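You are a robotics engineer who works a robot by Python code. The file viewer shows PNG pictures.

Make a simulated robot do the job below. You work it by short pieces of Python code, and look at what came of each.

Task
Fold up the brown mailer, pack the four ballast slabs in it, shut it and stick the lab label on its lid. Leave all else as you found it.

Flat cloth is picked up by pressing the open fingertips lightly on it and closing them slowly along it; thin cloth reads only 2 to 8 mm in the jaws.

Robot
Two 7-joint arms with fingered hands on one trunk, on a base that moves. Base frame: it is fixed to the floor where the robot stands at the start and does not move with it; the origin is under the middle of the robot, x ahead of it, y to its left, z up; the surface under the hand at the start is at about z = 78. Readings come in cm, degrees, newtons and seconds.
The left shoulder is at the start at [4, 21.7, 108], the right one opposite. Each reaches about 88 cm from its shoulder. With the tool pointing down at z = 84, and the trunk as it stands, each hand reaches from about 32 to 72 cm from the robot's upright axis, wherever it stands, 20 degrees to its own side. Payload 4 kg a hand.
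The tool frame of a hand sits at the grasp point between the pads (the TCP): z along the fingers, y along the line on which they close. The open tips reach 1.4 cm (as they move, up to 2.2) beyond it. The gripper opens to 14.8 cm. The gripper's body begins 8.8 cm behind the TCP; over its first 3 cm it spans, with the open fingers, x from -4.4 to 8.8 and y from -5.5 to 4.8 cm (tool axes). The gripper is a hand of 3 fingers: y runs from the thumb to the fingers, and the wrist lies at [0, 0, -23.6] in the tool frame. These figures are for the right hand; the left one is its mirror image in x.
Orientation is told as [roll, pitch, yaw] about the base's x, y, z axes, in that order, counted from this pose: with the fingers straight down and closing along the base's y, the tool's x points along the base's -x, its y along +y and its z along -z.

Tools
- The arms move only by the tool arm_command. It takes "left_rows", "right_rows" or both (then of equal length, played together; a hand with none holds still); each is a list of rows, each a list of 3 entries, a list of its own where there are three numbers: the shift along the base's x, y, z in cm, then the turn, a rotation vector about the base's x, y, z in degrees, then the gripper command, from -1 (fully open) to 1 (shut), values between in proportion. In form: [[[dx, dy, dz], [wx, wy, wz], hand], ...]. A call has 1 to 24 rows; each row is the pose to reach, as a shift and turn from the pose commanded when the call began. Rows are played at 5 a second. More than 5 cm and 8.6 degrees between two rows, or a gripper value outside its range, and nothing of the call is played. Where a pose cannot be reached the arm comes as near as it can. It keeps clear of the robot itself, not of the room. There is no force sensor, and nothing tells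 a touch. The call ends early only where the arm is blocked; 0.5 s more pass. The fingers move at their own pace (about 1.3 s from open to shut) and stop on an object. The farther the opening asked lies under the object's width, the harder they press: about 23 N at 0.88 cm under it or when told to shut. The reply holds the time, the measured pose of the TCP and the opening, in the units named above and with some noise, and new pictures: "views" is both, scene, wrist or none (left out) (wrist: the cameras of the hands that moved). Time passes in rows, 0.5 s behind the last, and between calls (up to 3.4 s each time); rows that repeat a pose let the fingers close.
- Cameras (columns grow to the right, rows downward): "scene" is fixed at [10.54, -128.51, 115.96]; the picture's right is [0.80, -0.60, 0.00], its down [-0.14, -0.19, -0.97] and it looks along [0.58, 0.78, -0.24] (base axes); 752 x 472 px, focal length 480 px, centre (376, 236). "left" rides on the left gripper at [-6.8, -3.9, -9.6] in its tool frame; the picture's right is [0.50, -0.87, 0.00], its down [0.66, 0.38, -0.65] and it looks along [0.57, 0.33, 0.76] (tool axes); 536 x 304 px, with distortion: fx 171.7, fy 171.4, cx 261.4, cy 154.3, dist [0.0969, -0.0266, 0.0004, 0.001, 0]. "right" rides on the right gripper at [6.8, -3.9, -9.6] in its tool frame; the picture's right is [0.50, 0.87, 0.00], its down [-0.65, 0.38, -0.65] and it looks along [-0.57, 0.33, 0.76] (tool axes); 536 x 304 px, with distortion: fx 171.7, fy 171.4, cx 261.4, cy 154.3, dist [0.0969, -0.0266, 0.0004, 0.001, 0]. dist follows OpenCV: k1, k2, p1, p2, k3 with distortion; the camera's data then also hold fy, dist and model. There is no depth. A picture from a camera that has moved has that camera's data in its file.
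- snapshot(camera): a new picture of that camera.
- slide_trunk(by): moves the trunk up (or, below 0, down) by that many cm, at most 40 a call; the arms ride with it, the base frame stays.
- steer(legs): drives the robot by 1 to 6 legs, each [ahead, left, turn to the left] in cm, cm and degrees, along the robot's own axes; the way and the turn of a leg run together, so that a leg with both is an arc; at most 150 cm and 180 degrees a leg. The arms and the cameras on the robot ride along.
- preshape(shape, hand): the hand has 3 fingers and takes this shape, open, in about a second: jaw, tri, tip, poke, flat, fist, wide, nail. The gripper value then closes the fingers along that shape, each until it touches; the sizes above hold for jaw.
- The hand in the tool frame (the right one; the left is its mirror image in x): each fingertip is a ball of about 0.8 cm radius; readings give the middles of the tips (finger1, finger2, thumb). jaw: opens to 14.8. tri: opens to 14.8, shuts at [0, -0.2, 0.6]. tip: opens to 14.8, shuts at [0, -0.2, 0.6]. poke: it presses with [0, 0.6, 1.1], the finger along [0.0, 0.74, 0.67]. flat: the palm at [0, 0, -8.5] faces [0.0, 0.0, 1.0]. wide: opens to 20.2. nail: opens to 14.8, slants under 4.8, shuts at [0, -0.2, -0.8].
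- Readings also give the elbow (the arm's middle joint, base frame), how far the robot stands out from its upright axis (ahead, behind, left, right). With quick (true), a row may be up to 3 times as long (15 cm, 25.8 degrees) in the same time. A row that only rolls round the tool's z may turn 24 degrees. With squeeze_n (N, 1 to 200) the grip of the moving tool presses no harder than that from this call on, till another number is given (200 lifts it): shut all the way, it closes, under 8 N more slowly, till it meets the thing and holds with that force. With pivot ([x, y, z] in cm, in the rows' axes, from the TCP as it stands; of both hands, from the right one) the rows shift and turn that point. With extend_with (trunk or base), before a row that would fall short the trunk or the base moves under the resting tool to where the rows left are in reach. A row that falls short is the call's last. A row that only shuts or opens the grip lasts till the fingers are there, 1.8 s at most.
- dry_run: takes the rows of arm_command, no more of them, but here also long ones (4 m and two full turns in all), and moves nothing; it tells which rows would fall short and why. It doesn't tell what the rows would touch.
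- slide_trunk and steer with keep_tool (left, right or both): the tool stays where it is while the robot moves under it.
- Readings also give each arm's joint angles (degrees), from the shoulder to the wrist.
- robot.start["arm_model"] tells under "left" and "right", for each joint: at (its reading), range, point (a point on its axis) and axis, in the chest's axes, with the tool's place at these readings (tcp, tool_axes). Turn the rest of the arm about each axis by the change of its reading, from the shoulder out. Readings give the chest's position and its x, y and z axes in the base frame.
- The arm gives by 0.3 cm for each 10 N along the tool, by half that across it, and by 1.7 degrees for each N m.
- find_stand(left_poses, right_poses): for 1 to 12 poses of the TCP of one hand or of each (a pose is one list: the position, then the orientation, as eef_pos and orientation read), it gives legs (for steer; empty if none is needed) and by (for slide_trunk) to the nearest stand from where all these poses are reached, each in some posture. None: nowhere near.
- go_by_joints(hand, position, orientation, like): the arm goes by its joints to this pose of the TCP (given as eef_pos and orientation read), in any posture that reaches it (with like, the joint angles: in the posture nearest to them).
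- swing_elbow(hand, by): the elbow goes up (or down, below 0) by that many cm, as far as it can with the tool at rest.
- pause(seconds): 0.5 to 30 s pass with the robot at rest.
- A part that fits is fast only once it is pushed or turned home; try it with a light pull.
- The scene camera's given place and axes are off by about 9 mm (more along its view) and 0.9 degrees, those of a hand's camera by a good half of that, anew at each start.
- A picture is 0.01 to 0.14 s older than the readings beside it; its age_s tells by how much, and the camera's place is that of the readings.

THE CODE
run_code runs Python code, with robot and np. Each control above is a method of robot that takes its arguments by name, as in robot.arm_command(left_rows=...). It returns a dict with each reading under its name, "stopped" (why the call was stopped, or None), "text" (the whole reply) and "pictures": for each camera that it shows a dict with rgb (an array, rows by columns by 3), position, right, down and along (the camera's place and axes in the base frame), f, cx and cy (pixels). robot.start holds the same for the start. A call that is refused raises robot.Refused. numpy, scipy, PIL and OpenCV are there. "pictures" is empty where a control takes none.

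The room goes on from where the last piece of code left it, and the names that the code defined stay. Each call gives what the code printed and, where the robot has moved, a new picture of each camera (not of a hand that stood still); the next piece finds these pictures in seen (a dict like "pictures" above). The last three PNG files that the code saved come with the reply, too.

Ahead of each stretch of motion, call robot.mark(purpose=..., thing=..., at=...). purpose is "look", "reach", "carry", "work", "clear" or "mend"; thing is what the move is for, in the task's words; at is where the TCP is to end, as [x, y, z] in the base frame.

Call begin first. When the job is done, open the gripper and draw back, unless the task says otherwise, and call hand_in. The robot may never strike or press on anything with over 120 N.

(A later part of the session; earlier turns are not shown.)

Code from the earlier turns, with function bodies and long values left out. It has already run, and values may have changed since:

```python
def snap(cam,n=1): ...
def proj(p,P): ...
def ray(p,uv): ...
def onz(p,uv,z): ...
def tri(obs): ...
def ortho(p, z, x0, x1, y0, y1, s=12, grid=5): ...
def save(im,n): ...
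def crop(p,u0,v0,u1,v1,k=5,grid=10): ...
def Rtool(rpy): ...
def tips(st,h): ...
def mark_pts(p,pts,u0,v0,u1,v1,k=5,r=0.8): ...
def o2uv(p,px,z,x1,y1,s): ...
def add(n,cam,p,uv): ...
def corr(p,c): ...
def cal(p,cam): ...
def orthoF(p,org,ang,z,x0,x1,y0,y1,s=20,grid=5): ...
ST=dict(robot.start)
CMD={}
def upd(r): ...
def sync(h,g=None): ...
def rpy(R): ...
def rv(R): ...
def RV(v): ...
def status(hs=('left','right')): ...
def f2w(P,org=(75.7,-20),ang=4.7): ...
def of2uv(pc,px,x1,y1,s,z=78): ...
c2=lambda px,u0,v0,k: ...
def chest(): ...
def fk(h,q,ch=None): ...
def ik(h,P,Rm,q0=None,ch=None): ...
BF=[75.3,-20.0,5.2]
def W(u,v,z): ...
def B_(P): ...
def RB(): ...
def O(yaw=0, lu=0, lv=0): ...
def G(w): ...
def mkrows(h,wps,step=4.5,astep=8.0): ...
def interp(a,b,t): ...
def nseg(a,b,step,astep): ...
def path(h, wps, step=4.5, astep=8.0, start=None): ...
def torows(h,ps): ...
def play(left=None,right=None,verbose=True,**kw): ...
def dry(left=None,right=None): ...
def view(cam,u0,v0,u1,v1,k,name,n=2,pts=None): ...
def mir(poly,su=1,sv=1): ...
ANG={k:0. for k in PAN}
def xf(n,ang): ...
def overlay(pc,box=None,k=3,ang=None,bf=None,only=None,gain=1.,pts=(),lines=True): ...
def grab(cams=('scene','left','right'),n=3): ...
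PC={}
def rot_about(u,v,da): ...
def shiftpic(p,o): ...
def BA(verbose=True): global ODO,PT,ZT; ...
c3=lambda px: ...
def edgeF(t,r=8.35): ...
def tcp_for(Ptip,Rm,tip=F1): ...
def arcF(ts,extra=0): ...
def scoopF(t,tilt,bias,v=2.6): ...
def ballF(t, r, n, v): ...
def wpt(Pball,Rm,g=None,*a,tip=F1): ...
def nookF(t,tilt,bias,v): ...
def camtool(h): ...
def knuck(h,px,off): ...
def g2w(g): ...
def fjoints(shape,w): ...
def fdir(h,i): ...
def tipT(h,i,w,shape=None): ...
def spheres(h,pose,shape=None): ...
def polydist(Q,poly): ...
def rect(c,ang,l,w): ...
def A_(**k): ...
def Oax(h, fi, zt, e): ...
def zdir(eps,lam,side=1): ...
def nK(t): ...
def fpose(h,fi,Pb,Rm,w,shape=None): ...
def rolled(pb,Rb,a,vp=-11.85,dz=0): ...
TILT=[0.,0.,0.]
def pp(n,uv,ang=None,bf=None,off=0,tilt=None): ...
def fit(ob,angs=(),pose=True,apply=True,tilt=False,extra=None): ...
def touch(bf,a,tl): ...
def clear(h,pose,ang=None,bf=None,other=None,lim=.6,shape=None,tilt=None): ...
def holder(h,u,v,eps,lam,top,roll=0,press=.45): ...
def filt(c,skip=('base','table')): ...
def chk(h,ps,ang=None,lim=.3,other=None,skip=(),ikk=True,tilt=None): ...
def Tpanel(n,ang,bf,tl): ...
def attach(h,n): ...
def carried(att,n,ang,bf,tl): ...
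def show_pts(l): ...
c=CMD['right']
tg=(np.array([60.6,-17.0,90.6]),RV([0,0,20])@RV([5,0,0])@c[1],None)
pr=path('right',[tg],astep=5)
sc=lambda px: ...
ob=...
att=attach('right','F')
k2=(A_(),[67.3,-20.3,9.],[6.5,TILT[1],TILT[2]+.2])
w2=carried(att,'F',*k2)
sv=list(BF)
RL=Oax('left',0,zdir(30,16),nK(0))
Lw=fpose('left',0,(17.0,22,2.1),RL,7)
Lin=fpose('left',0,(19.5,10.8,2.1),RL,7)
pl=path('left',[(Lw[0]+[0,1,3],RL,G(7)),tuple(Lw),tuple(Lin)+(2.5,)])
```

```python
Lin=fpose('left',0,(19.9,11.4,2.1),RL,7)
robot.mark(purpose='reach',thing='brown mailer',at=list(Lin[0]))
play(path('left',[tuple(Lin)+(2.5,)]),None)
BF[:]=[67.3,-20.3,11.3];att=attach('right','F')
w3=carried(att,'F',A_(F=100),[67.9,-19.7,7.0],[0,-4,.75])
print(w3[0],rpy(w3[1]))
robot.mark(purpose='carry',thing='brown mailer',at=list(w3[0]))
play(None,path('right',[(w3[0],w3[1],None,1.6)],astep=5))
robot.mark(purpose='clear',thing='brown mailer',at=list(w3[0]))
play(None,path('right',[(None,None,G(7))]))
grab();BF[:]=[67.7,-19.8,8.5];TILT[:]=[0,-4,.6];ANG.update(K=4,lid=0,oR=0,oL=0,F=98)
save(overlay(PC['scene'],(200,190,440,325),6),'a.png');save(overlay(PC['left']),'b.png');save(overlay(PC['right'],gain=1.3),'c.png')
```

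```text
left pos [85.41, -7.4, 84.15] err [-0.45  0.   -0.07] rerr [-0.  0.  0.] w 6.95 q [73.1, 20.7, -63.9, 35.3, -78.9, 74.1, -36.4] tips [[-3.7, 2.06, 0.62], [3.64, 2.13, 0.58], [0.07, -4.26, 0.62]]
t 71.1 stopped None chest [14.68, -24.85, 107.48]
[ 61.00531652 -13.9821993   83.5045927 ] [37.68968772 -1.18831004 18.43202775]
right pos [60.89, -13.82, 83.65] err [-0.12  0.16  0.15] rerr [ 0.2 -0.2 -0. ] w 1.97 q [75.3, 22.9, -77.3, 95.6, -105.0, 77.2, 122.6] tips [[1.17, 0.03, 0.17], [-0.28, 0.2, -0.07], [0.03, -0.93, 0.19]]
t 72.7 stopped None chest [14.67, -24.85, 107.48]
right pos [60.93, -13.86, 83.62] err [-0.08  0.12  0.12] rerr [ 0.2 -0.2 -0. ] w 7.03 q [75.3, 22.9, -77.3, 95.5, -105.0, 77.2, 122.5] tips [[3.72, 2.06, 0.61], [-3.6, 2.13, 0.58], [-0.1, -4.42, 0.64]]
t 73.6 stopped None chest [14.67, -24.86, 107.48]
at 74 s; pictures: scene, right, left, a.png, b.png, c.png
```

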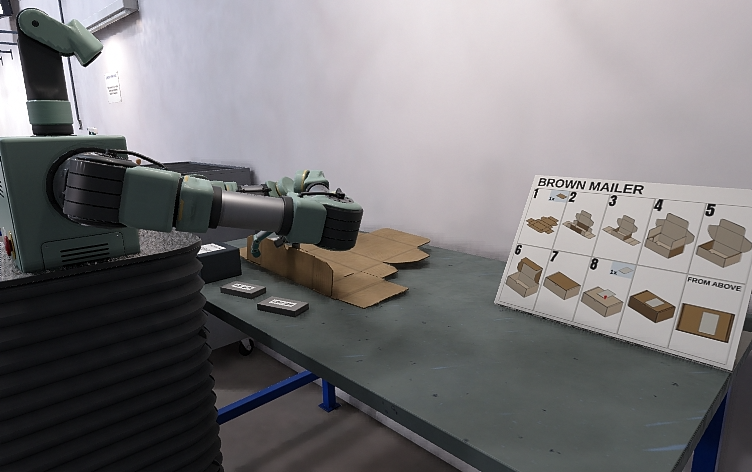

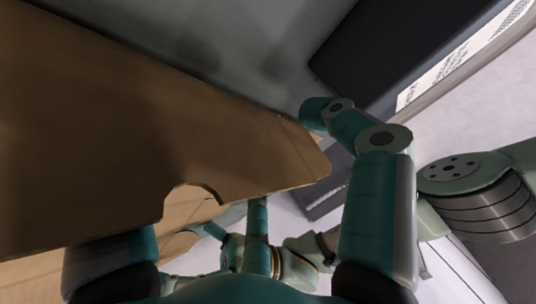

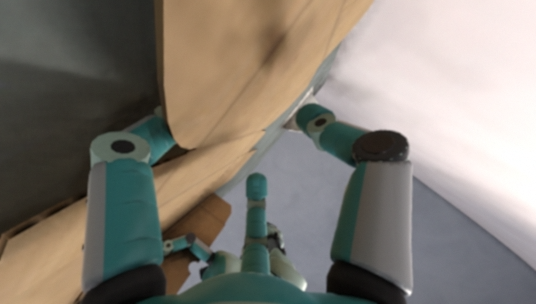

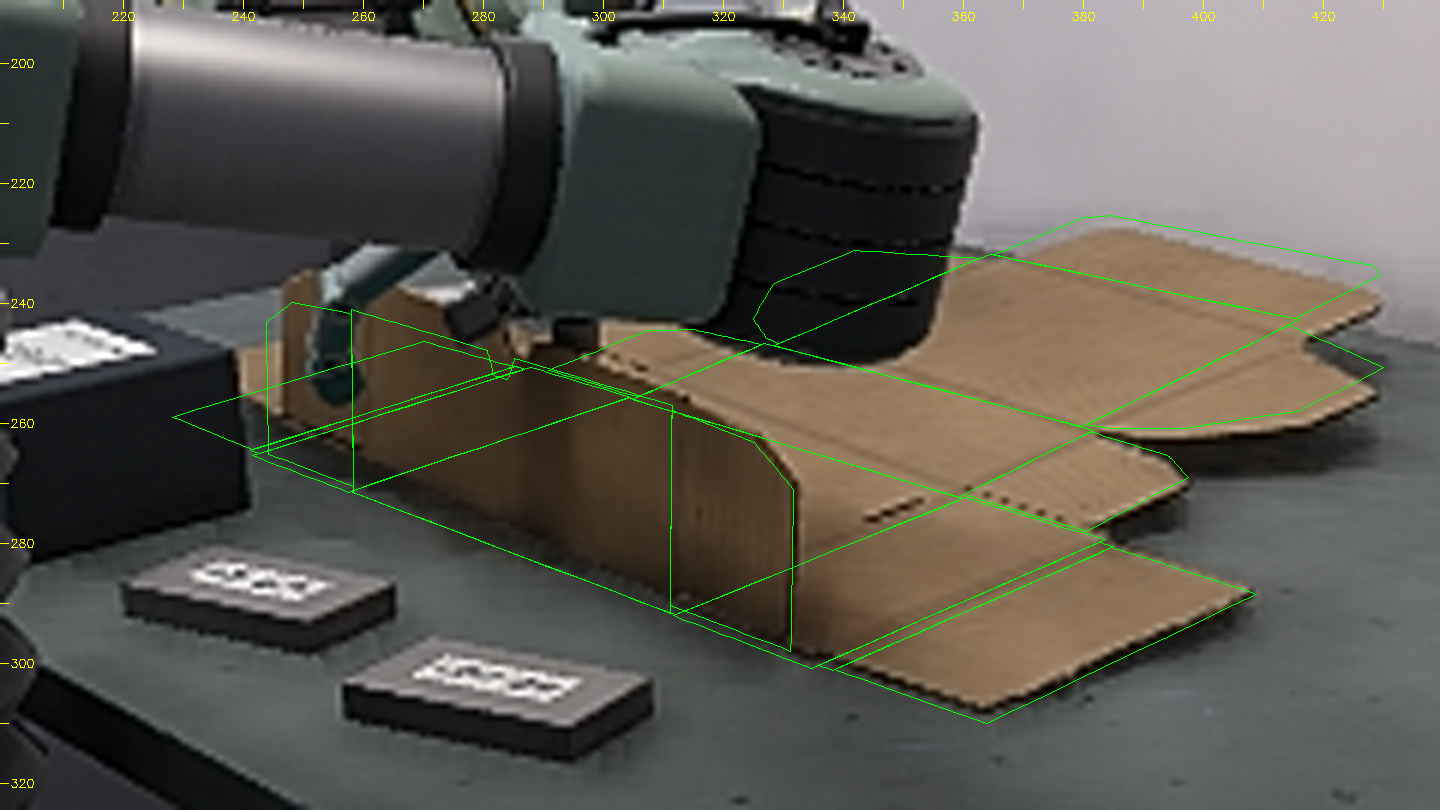

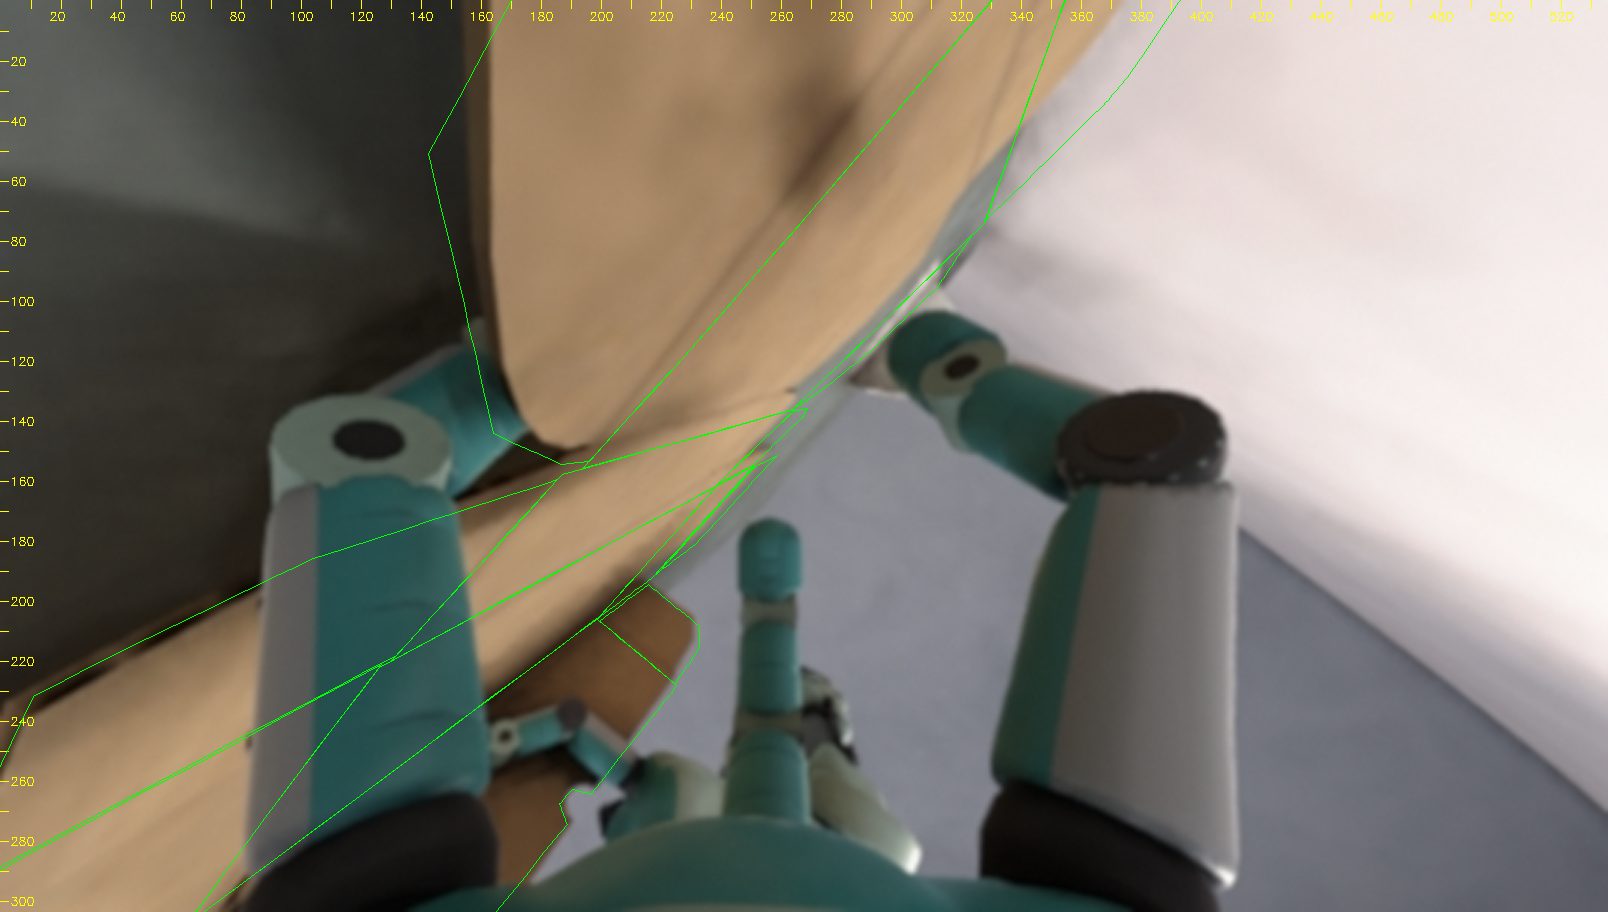

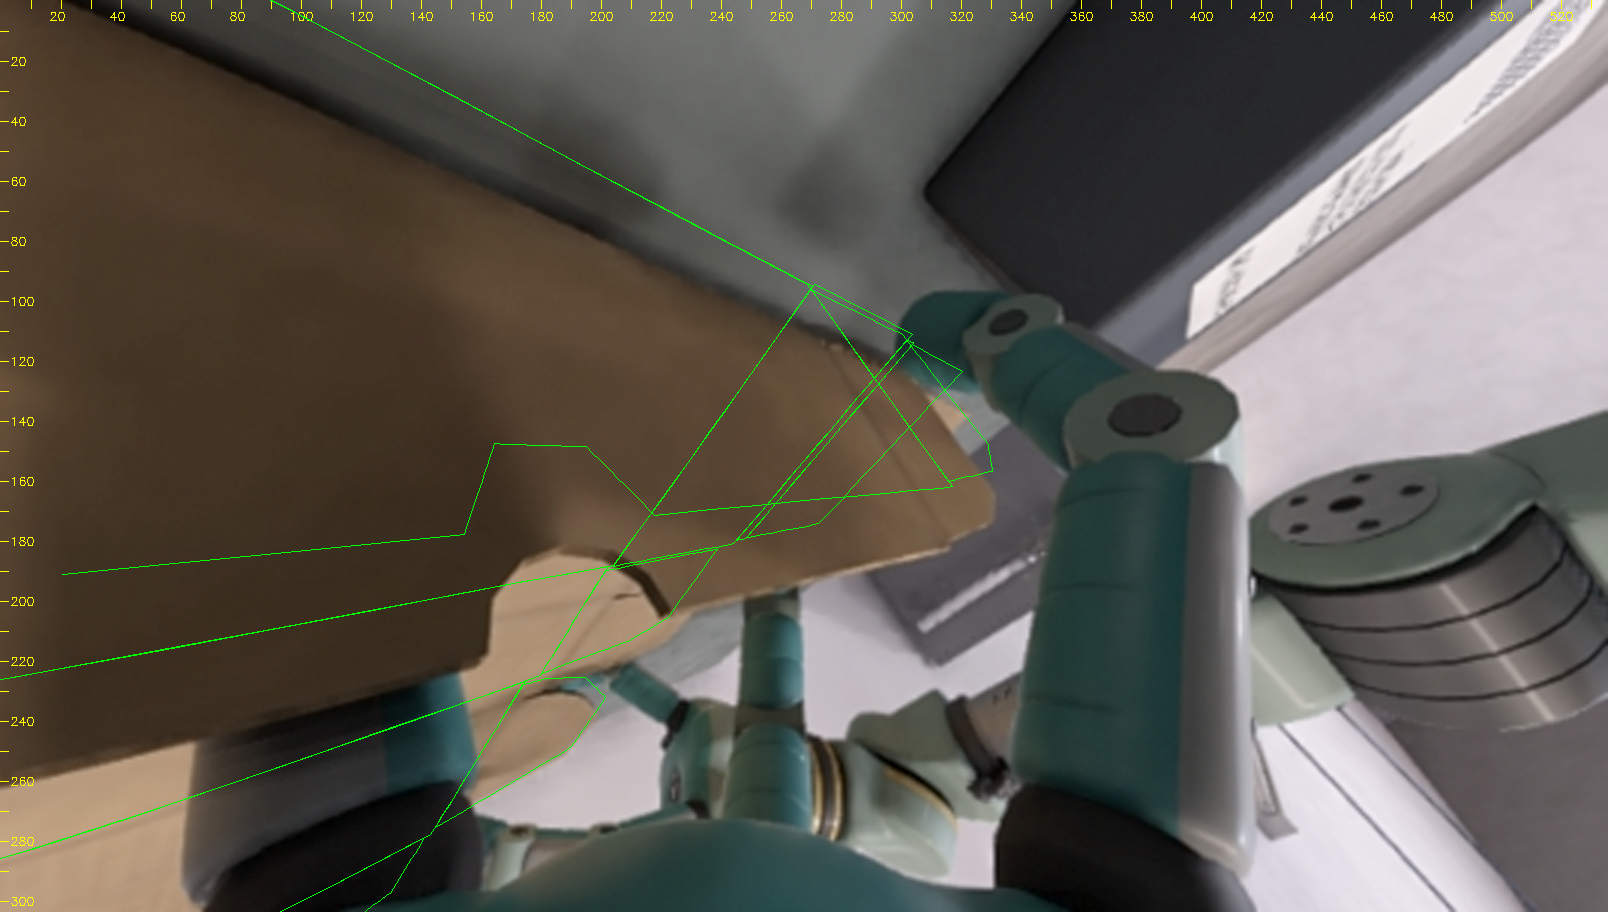

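```python
sc=lambda px:c2(px,200,190,6)
ob=[('iR',(-7.2,-28.95),'scene',sc((987,708))),('iR',(7.2,-28.95),'scene',sc((1252,590))),('eKR',(14.3,-18.9),'scene',sc((1190,479))),('flR',(28.2,-18.4),'scene',sc((1378,393))),('tuck',(38,-10.4),'scene',sc((1382,304))),('lid',(16.2,-11),'scene',sc((1090,433))),('eFR',(-8.05,-18.9),'scene',sc((792,644))),('eFR',(-14.3,-18.9),'scene',sc((798,487))),('eFL',(-14.3,18.9),'scene',sc((284,285))),('eFL',(-8.05,18.9),'scene',sc((282,417))),
('lid',(16.3,11),'left',c3((580,450))),('eFR',(-14.3,-18.9),'left',c3((690,620))),
('F',(-16.1,-1),'right',c3((487,662))),('F',(-16.1,1),'right',c3((668,614))),('F',(-16.1,11.55),'right',c3((950,546)))]
fit(ob,['F','K','lid','oR'],tilt=True)
show_pts([('base',(-7.75,-11.8)),('base',(-7.75,11.8)),('base',(7.75,11.8)),('base',(7.75,-11.8)),('lid',(19.3,11))])
print(B_(tips(ST,'left')),B_(tips(ST,'right')))
Hp=holder('right',-2.5,-9.3,35,-5,0,press=.35)
c=CMD['right']
out=c[0]-c[1][:,2]*8+[0,0,3.5]
up=[Hp[0]+RB()@np.array([2.5,-1,6.]),Hp[1],.93]
mid=interp([out,c[1],0],up,.6)
pr=path('right',[(out,None,None),(W(0,-4,13),mid[1],G(3)),tuple(up),(Hp[0]+[0,0,2.0],None,1)])
print(len(pr));chk('right',pr,other=[CMD['left']],lim=.8)
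```

```text
[ 68.26 -18.97   8.33] [ 2.33 -3.09  1.29] {'F': 100.5, 'K': -1.0, 'lid': 3.1, 'oR': 1.5} [0.7 0.3 1.7 0.8 0.2 0.7 0.8 1.8 1.  2.  0.9 4.2 1.1 2.9 1.3]
base (-7.75, -11.8) [ 62.3 -31.8   0.4]
base (-7.75, 11.8) [58.9 -8.4  1.3]
base (7.75, 11.8) [74.2 -6.2  2.2]
base (7.75, -11.8) [ 77.7 -29.5   1.2]
lid (19.3, 11) [85.7 -5.3  2.8]
[[18.05509103 10.48268977  2.02479508]
 [15.56961036  6.46450809  7.53822431]
 [22.60526297  8.48278578  7.60712608]] [[-10.54622978   7.43774024   6.20947325]
 [ -3.3492075    8.75335175   6.45490506]
 [ -5.79802255   3.09932567   2.30865447]]
14
0 {'thprox/F': 0.5, 'thmid/F': 0.6, 'thdist/F': 0.6, 'thtip/F': 0.6} 
1 {'thmid/F': 0.6, 'thdist/F': 0.4, 'thtip/F': 0.6} 
13 {'thprox/eFR': 0.5} 
last q [ 62.7  40.4 -66.1  81.8 -83.2  79.9 146.9]
at 74 s; pictures: none, as the robot has not moved
```

```python
robot.mark(purpose='reach',thing='brown mailer',at=list(Hp[0]))
play(None,pr)
grab()
print(B_(tips(ST,'right')))
save(overlay(PC['scene'],(200,190,440,325),6),'a.png');save(overlay(PC['left']),'b.png');save(overlay(PC['right'],gain=1.3),'c.png')
```

```text
right pos [67.17, -28.96, 81.56] err [-0.08  0.05  0.1 ] rerr [-0.1  0.2  0.1] w 0.0 q [63.0, 40.8, -66.3, 83.2, -83.3, 79.6, 148.0] tips [[0.65, 0.46, 0.55], [-0.58, 0.34, 0.68], [0.03, -0.57, 0.55]]
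t 77.0 stopped None chest [14.57, -24.84, 107.59]
[[-2.53556088 -8.8152457   3.79240453]
 [-1.98256281 -9.30826606  2.79474525]
 [-3.06497891 -9.46969602  2.93408564]]
at 77 s; pictures: scene, right, a.png, b.png, c.png
```

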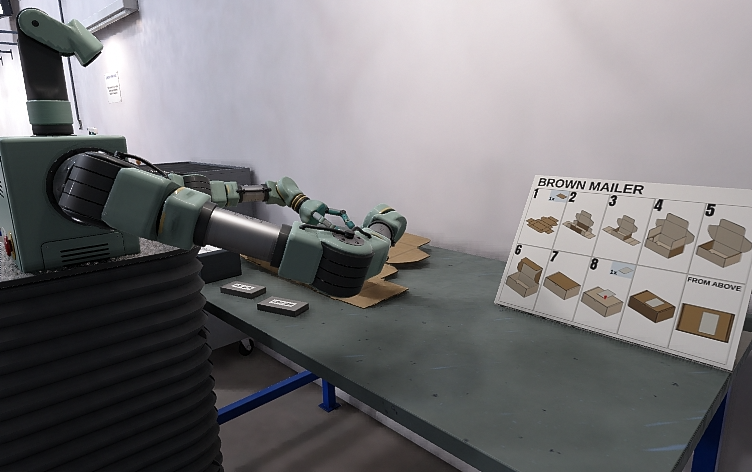

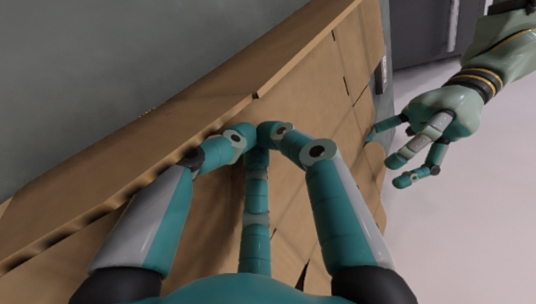

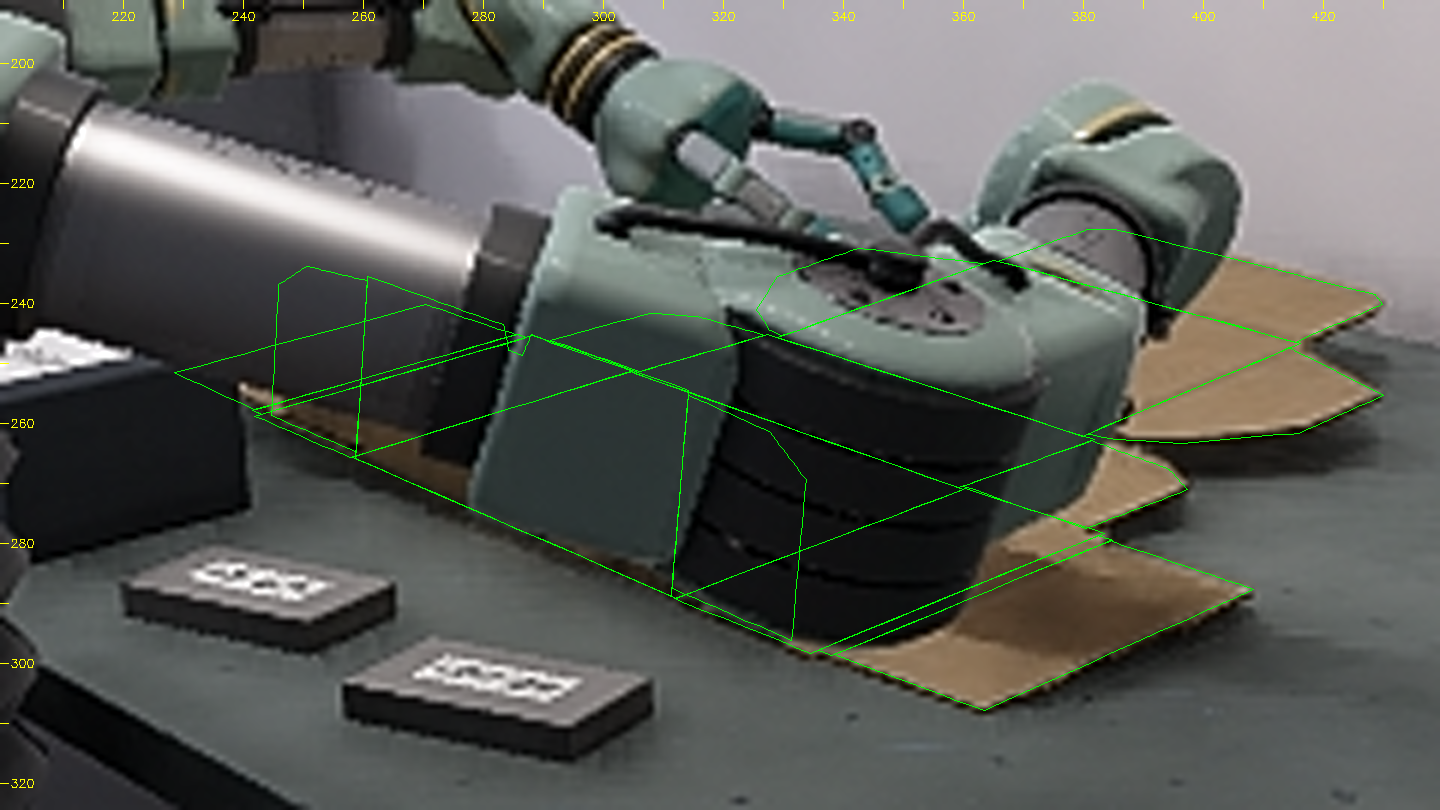

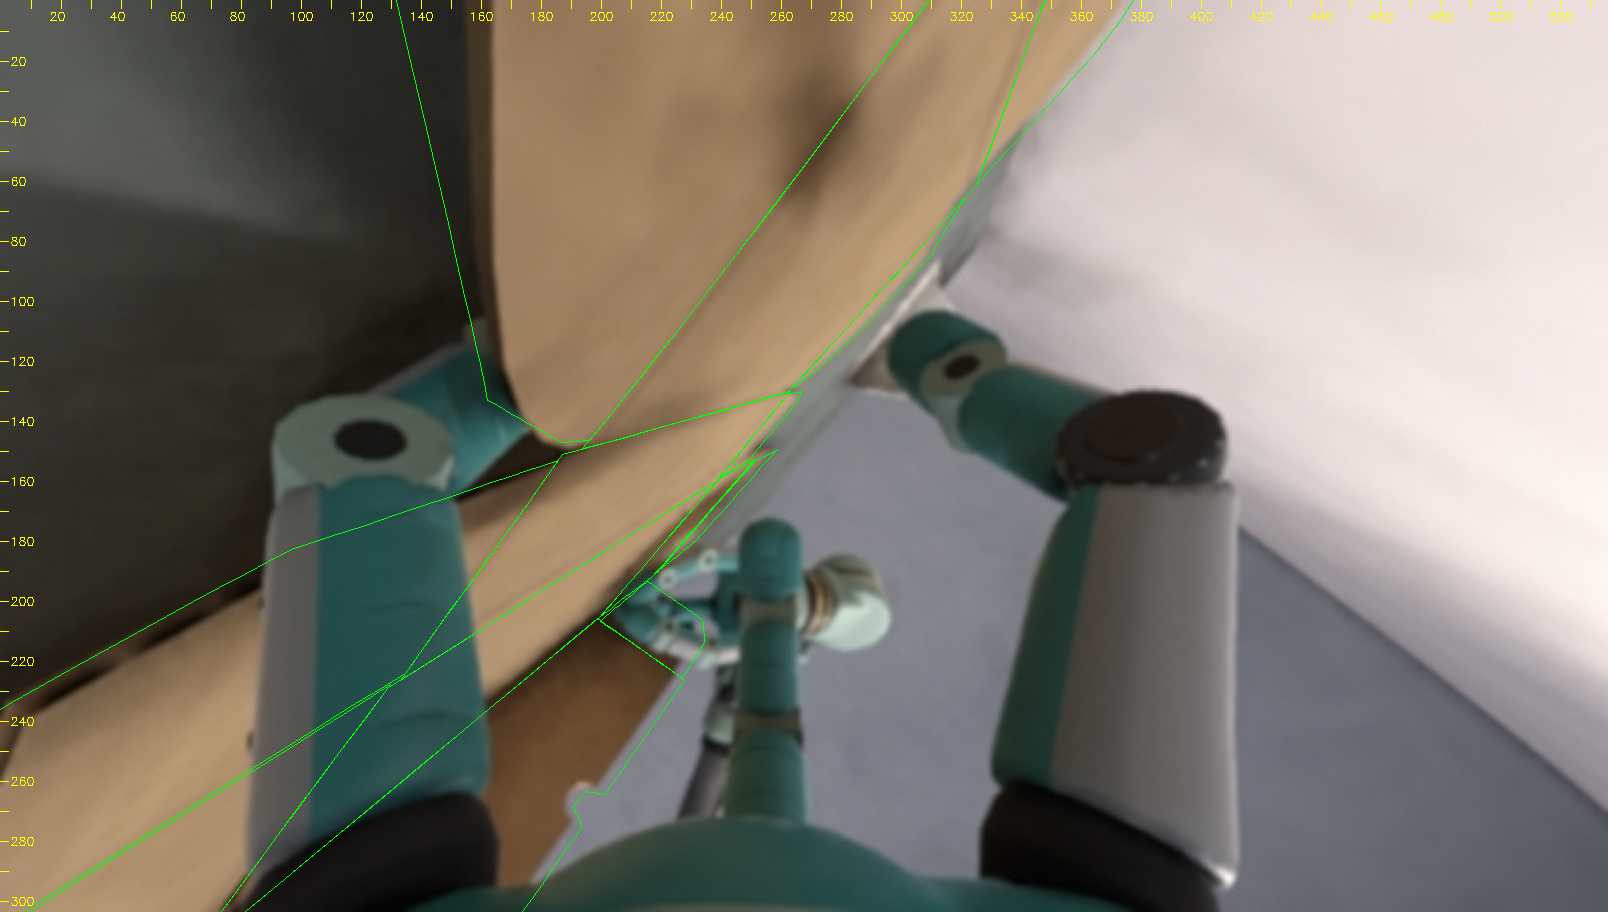

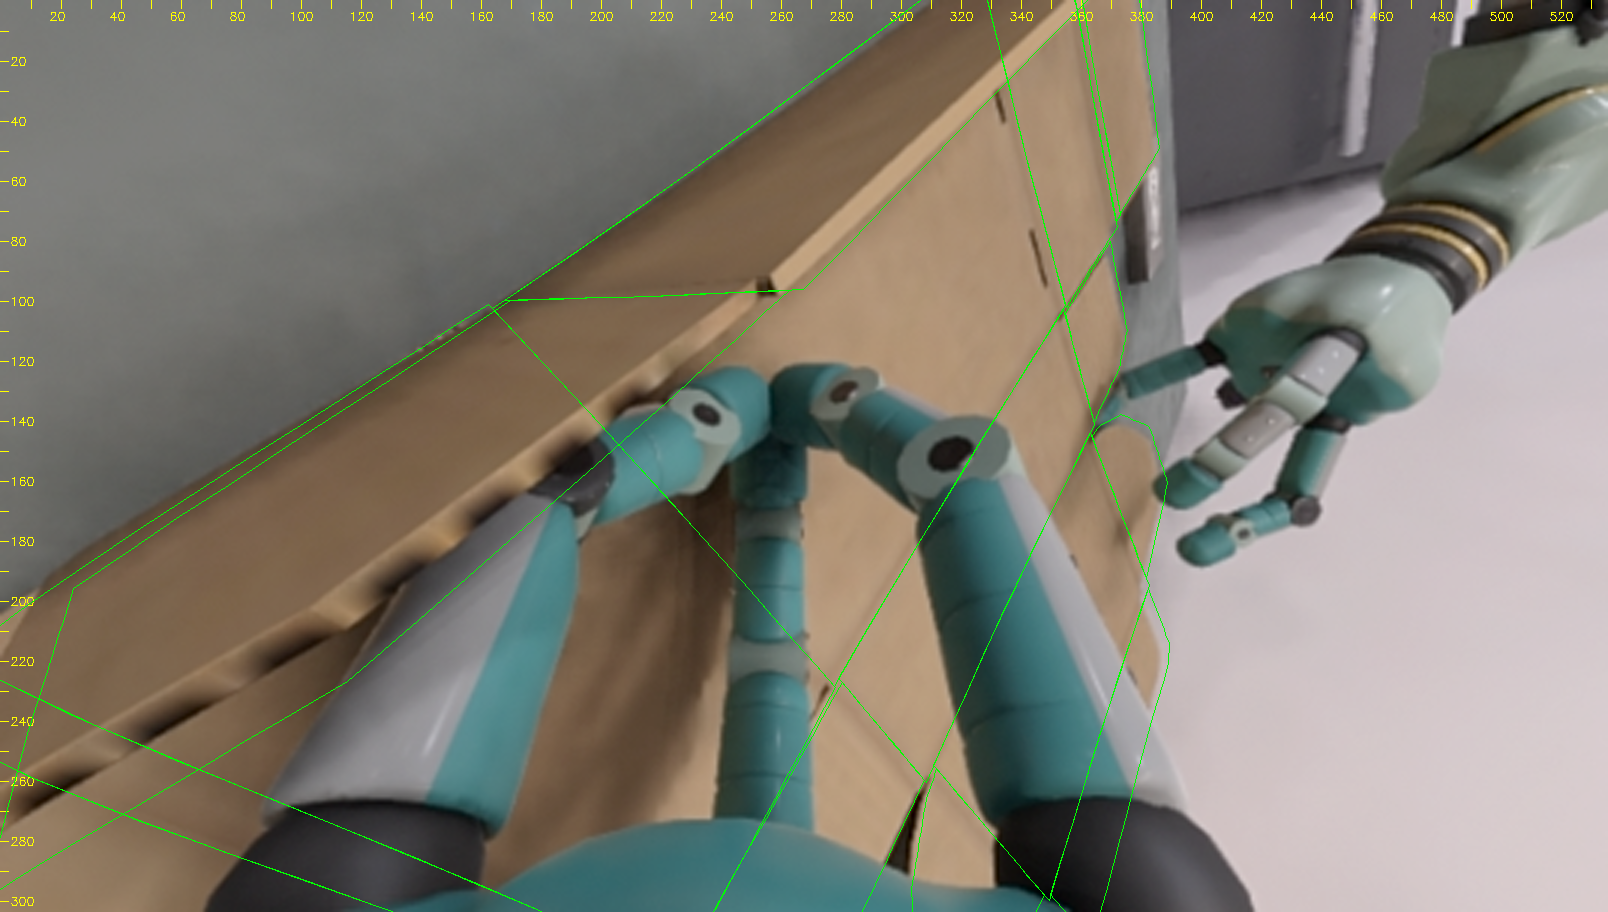

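```python
TILT[:]=[0,0,0];ANG.update(F=98,oR=0,oL=0,K=12,lid=0)
print(filt(clear('right',Hp,A_(K=137,lid=11),lim=.4)))
def keyL(th,li,eps,lam,w,vv,lag=0,uu=18.7):
    a=A_(K=th,lid=li);Pb=B_(pp('lid',(uu,vv),a,off=-.95)[0])
    return fpose('left',0,Pb,Oax('left',0,zdir(eps,lam),nK(th+li-lag)),w),a
KL=[keyL(20,2,28,18,6,10.5),keyL(32,5,23,20,5,10.5),keyL(46,8,18,19,4,10.5),keyL(60,9,14,15,4,10.5),keyL(75,10,10,11,4,10.5,5),keyL(90,11,8,7,3.5,10.5,10),keyL(105,11,8,3,3.5,10.5,15),keyL(118,11,12,-2,3,10.5,20),keyL(128,12,16,-6,3,10.5,24),keyL(137,12,18,-9,3,10.5,28)]
q=None
for p,a in KL:
    q,e=ik('left',p[0],p[1],q);print(a['K'],np.round(B_(p[0]),1),q,e,clear('left',p,a,other=Hp,lim=.3))
```

```text
{'f2mid/base': -0.3, 'thmid/base': -0.3, 'f1prox/lid': -0.1, 'f2prox/eKR': 0.0, 'palm/eKR': 0.2, 'f1prox/flR': -1.3, 'palm/flR': -1.1, 'cam/flR': -0.3, 'f2mid/oR': -0.1, 'thmid/oR': -0.3, 'f2mid/table': -0.1, 'thmid/table': -0.1}
20 [17.2  9.   6.4] [ 69.3  24.5 -61.2  45.4 -79.5  68.7 -54.6] 0.0 {'f1dist/lid': 0.3, 'f1tip/lid': 0.0, 'f1prox/flL': -0.5, 'f1mid/flL': -1.0, 'f1dist/flL': -0.1, 'f1tip/flL': 0.1}
32 [15.6  9.4  7.9] [ 64.4  29.5 -56.6  57.6 -78.7  62.3 -63.7] 0.0 {'f1tip/lid': 0.0, 'f1prox/flL': -0.6, 'f1mid/flL': -0.6, 'f1dist/flL': 0.1, 'f1tip/flL': 0.1}
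46 [13.6  9.8  9.3] [ 60.   32.4 -51.9  64.4 -76.6  61.3 -81.2] 0.0 {'f1tip/lid': 0.0, 'f1prox/flL': -0.3, 'f1mid/flL': 0.1, 'f1dist/flL': 0.3, 'f1tip/flL': 0.1}
60 [11.1 10.2 10.4] [  57.    34.   -48.2   67.5  -74.    65.2 -100.2] 0.0 {'f1tip/lid': 0.0, 'f1prox/flL': -0.1, 'f1tip/flL': 0.1}
75 [ 8.3 10.5 11.2] [  53.5   35.4  -44.8   70.8  -71.2   68.8 -114.2] 0.0 {'f1tip/lid': 0.0, 'f1tip/flL': 0.1, 'cam/flL': 0.2}
90 [ 5.6 10.8 11.2] [  50.9   36.6  -42.9   73.3  -69.9   72.8 -127.7] 0.0 {'f1tip/lid': 0.0, 'f1tip/flL': 0.1}
105 [ 2.8 11.  10.5] [  48.7   38.1  -42.4   76.3  -69.9   76.3 -139.3] 0.0 {'f1tip/lid': 0.0, 'f1tip/flL': 0.1}
118 [ 0.8 11.3  9.5] [  50.4   39.2  -45.2   76.7  -72.6   81.8 -148.3] 0.0 {'f1tip/lid': 0.0, 'f1tip/flL': 0.1, 'thprox/flL': -0.6, 'thmid/flL': 0.2}
128 [-0.8 11.5  8.4] [  51.9   40.   -47.9   77.3  -75.4   85.7 -155.7] 0.0 {'f1tip/lid': 0.0, 'f1tip/flL': 0.1, 'thprox/flL': -1.1, 'thmid/flL': -0.8, 'thdist/flL': 0.1}
137 [-2.  11.7  7.1] [  52.3   40.2  -49.7   77.2  -76.9   88.5 -162.3] 0.0 {'f1tip/lid': 0.0, 'thdist/lid': 0.2, 'thtip/lid': 0.1, 'f1tip/flL': 0.1, 'thprox/flL': -0.5, 'thmid/flL': -1.2, 'thdist/flL': -0.3, 'thtip/flL': 0.0}
at 77 s; pictures: none, as the robot has not moved
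```

```python
import itertools
def score(h,p,a,skip=(),other=None):
    c=clear(h,p,a,lim=2.,other=other);v=[x for k,x in c.items() if not any(s in k for s in skip)];return min(v) if v else 2.
for th in [120,138]:
    res=[]
    for eps,lam,lag,w,uu in itertools.product([4,10,16],[-8,0,8],[10,20,30],[3,4.5,6],[17.5,18.7]):
        p,a=keyL(th,11,eps,lam,w,10.5,lag,uu);res.append((score('left',p,a,('f1tip','f1dist')),eps,lam,lag,w,uu,p))
    res.sort(key=lambda r:-r[0])
    for r in res[:8]: print(th,r[:6],ik('left',r[6][0],r[6][1],[50,40,-48,77,-75,85,-155]))
```

```text
120 (1.4, 4, 0, 10, 4.5, 18.7) (array([  42.9,   37.5,  -39.2,   76.8,  -68.4,   80.1, -165.6]), 0.0)
120 (1.3, 4, -8, 10, 6, 18.7) (array([  41.3,   28.9,  -24.5,   70.1,  -89.8,  102.8, -170. ]), 0.57)
120 (1.3, 10, -8, 10, 6, 18.7) (array([  49.9,   37. ,  -44.5,   70.6,  -74.5,   92.7, -170. ]), 0.0)
120 (1.2, 4, -8, 10, 4.5, 18.7) (array([  42.6,   28.6,  -24.9,   68.8,  -89.8,  102.9, -170. ]), 0.62)
120 (1.2, 4, 8, 10, 3, 17.5) (array([  38.5,   37.7,  -35.7,   82.1,  -69.3,   68.8, -158.6]), 0.0)
120 (1.2, 10, 0, 10, 4.5, 17.5) (array([  46.3,   38.4,  -42.6,   76.4,  -72.2,   79.9, -162.4]), 0.0)
120 (1.2, 10, 0, 10, 6, 18.7) (array([  44.5,   40.3,  -41.6,   81.2,  -71.8,   77.8, -159.6]), 0.0)
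120 (1.1, 4, 0, 10, 3, 17.5) (array([  44.9,   35.8,  -40.3,   71.7,  -68.9,   82.6, -168.6]), 0.0)
138 (-0.0, 10, -8, 10, 3, 17.5) (array([  39.6,   34.5,  -29.6,   82.4,  -90. ,   88.2, -170. ]), 3.18)
138 (-0.2, 4, -8, 20, 3, 17.5) (array([  37.2,   30. ,  -23.7,   76.4,  -90. ,   95.5, -170. ]), 2.26)
138 (-0.2, 4, 8, 30, 3, 17.5) (array([  33.6,   39.3,  -34.8,   87. ,  -68.6,   66.2, -156.7]), 0.0)
138 (-0.2, 4, 8, 30, 3, 18.7) (array([  32.4,   40.5,  -34.1,   90.3,  -68.6,   64.5, -154.5]), 0.0)
138 (-0.2, 10, 0, 10, 3, 17.5) (array([  35.6,   33.9,  -25.9,   84.6,  -90. ,   84. , -170. ]), 1.44)
138 (-0.3, 4, -8, 10, 3, 17.5) (array([  35.6,   31.9,  -24.1,   82.6,  -90. ,   88.3, -170. ]), 3.98)
138 (-0.3, 4, -8, 20, 3, 18.7) (array([  36.2,   30.3,  -22.7,   78.3,  -89.9,   96.4, -170. ]), 1.84)
138 (-0.3, 4, 0, 10, 3, 17.5) (array([  31.9,   31.1,  -20.8,   85. ,  -90. ,   83.9, -170. ]), 2.29)
at 77 s; pictures: none, as the robot has not moved
```

```python
for args in [(138,11,6,0,3.5,10.5,24,18),(138,11,8,-3,3.5,10.5,24,18),(138,11,5,4,3.5,10.5,26,18)]:
    p,a=keyL(*args);print(args,ik('left',p[0],p[1],[50,40,-48,77,-75,85,-155]),clear('left',p,a,lim=.4))
KL=[keyL(20,2,27,18,6.5,10.5),keyL(32,5,21,20,5.5,10.5),keyL(46,8,16,19,4.5,10.5),keyL(60,9,12,15,4.5,10.5),keyL(75,10,9,11,4.5,10.5,3),keyL(90,11,7,7,4.5,10.5,6)]
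robot.mark(purpose='work',thing='brown mailer',at=list(KL[-1][0][0]))
pr=path('right',[(Hp[0],None,1,.6)])
pl=[list(CMD['left'])]*4+path('left',[tuple(p) for p,a in KL])
play(pl,pr)
grab();ANG.update(K=90,lid=11,eKL=0)
print(B_(tips(ST,'right')),B_(tips(ST,'left')))
save(overlay(PC['scene'],(200,130,440,325),5),'a.png');save(overlay(PC['left']),'b.png');save(overlay(PC['right'],gain=1.3),'c.png')
```

```text
(138, 11, 6, 0, 3.5, 10.5, 24, 18) (array([  39.7,   38.8,  -39.3,   79.9,  -69.6,   78.3, -169.2]), 0.0) {'thmid/F': 0.2, 'f1tip/lid': 0.0, 'thprox/eFL': -0.4, 'thmid/eFL': -0.4, 'f1tip/flL': 0.1, 'thprox/flL': -0.1, 'thmid/flL': 0.3, 'f2prox/oL': 0.0, 'f2mid/oL': 0.4, 'f2prox/table': 0.3}
(138, 11, 8, -3, 3.5, 10.5, 24, 18) (array([  41.4,   37.2,  -37.9,   77.3,  -75. ,   85. , -170. ]), 0.0) {'f1tip/lid': 0.0, 'thprox/eFL': -0.1, 'thmid/eFL': -0.1, 'f1tip/flL': 0.1, 'thprox/flL': -0.6, 'thmid/flL': 0.1, 'f2prox/oL': 0.2}
(138, 11, 5, 4, 3.5, 10.5, 26, 18) (array([  36.1,   39.4,  -36.6,   84.4,  -68.9,   71.8, -163.4]), 0.0) {'thmid/F': -0.1, 'f1tip/lid': 0.0, 'thprox/eFL': -0.4, 'thmid/eFL': -0.5, 'f1tip/flL': 0.1, 'thprox/flL': 0.1, 'thmid/flL': 0.4, 'f2prox/oL': -0.0, 'f2mid/oL': 0.3, 'f2prox/table': 0.2}
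left pos [71.35, -7.49, 89.2] err [-0.4   0.1   0.13] rerr [-0.2 -0.1  0.1] w 4.52 q [48.6, 37.9, -41.5, 77.1, -68.9, 71.2, -130.5] tips [[-2.62, 1.27, 0.5], [2.61, 1.46, 0.47], [0.04, -3.18, 0.65]]
right pos [67.07, -28.97, 79.87] err [-0.18  0.04  0.41] rerr [-0.1  0.1  0.5] w 0.0 q [61.5, 40.2, -66.6, 81.8, -83.1, 78.9, 146.1] tips [[0.65, 0.46, 0.55], [-0.44, 0.39, 0.63], [-0.02, -0.5, 0.62]]
t 81.6 stopped None chest [14.41, -24.83, 107.42]
[[-2.64260109 -8.8109715   2.10308258]
 [-2.11412721 -9.2594011   1.25512843]
 [-3.08526018 -9.40758462  1.19561042]] [[ 7.6308719  10.71488515 11.5442119 ]
 [ 3.48601901 10.61529738  8.35044034]
 [ 2.95173652  9.73854301 13.55743025]]
at 82 s; pictures: scene, right, left, a.png, b.png, c.png
```

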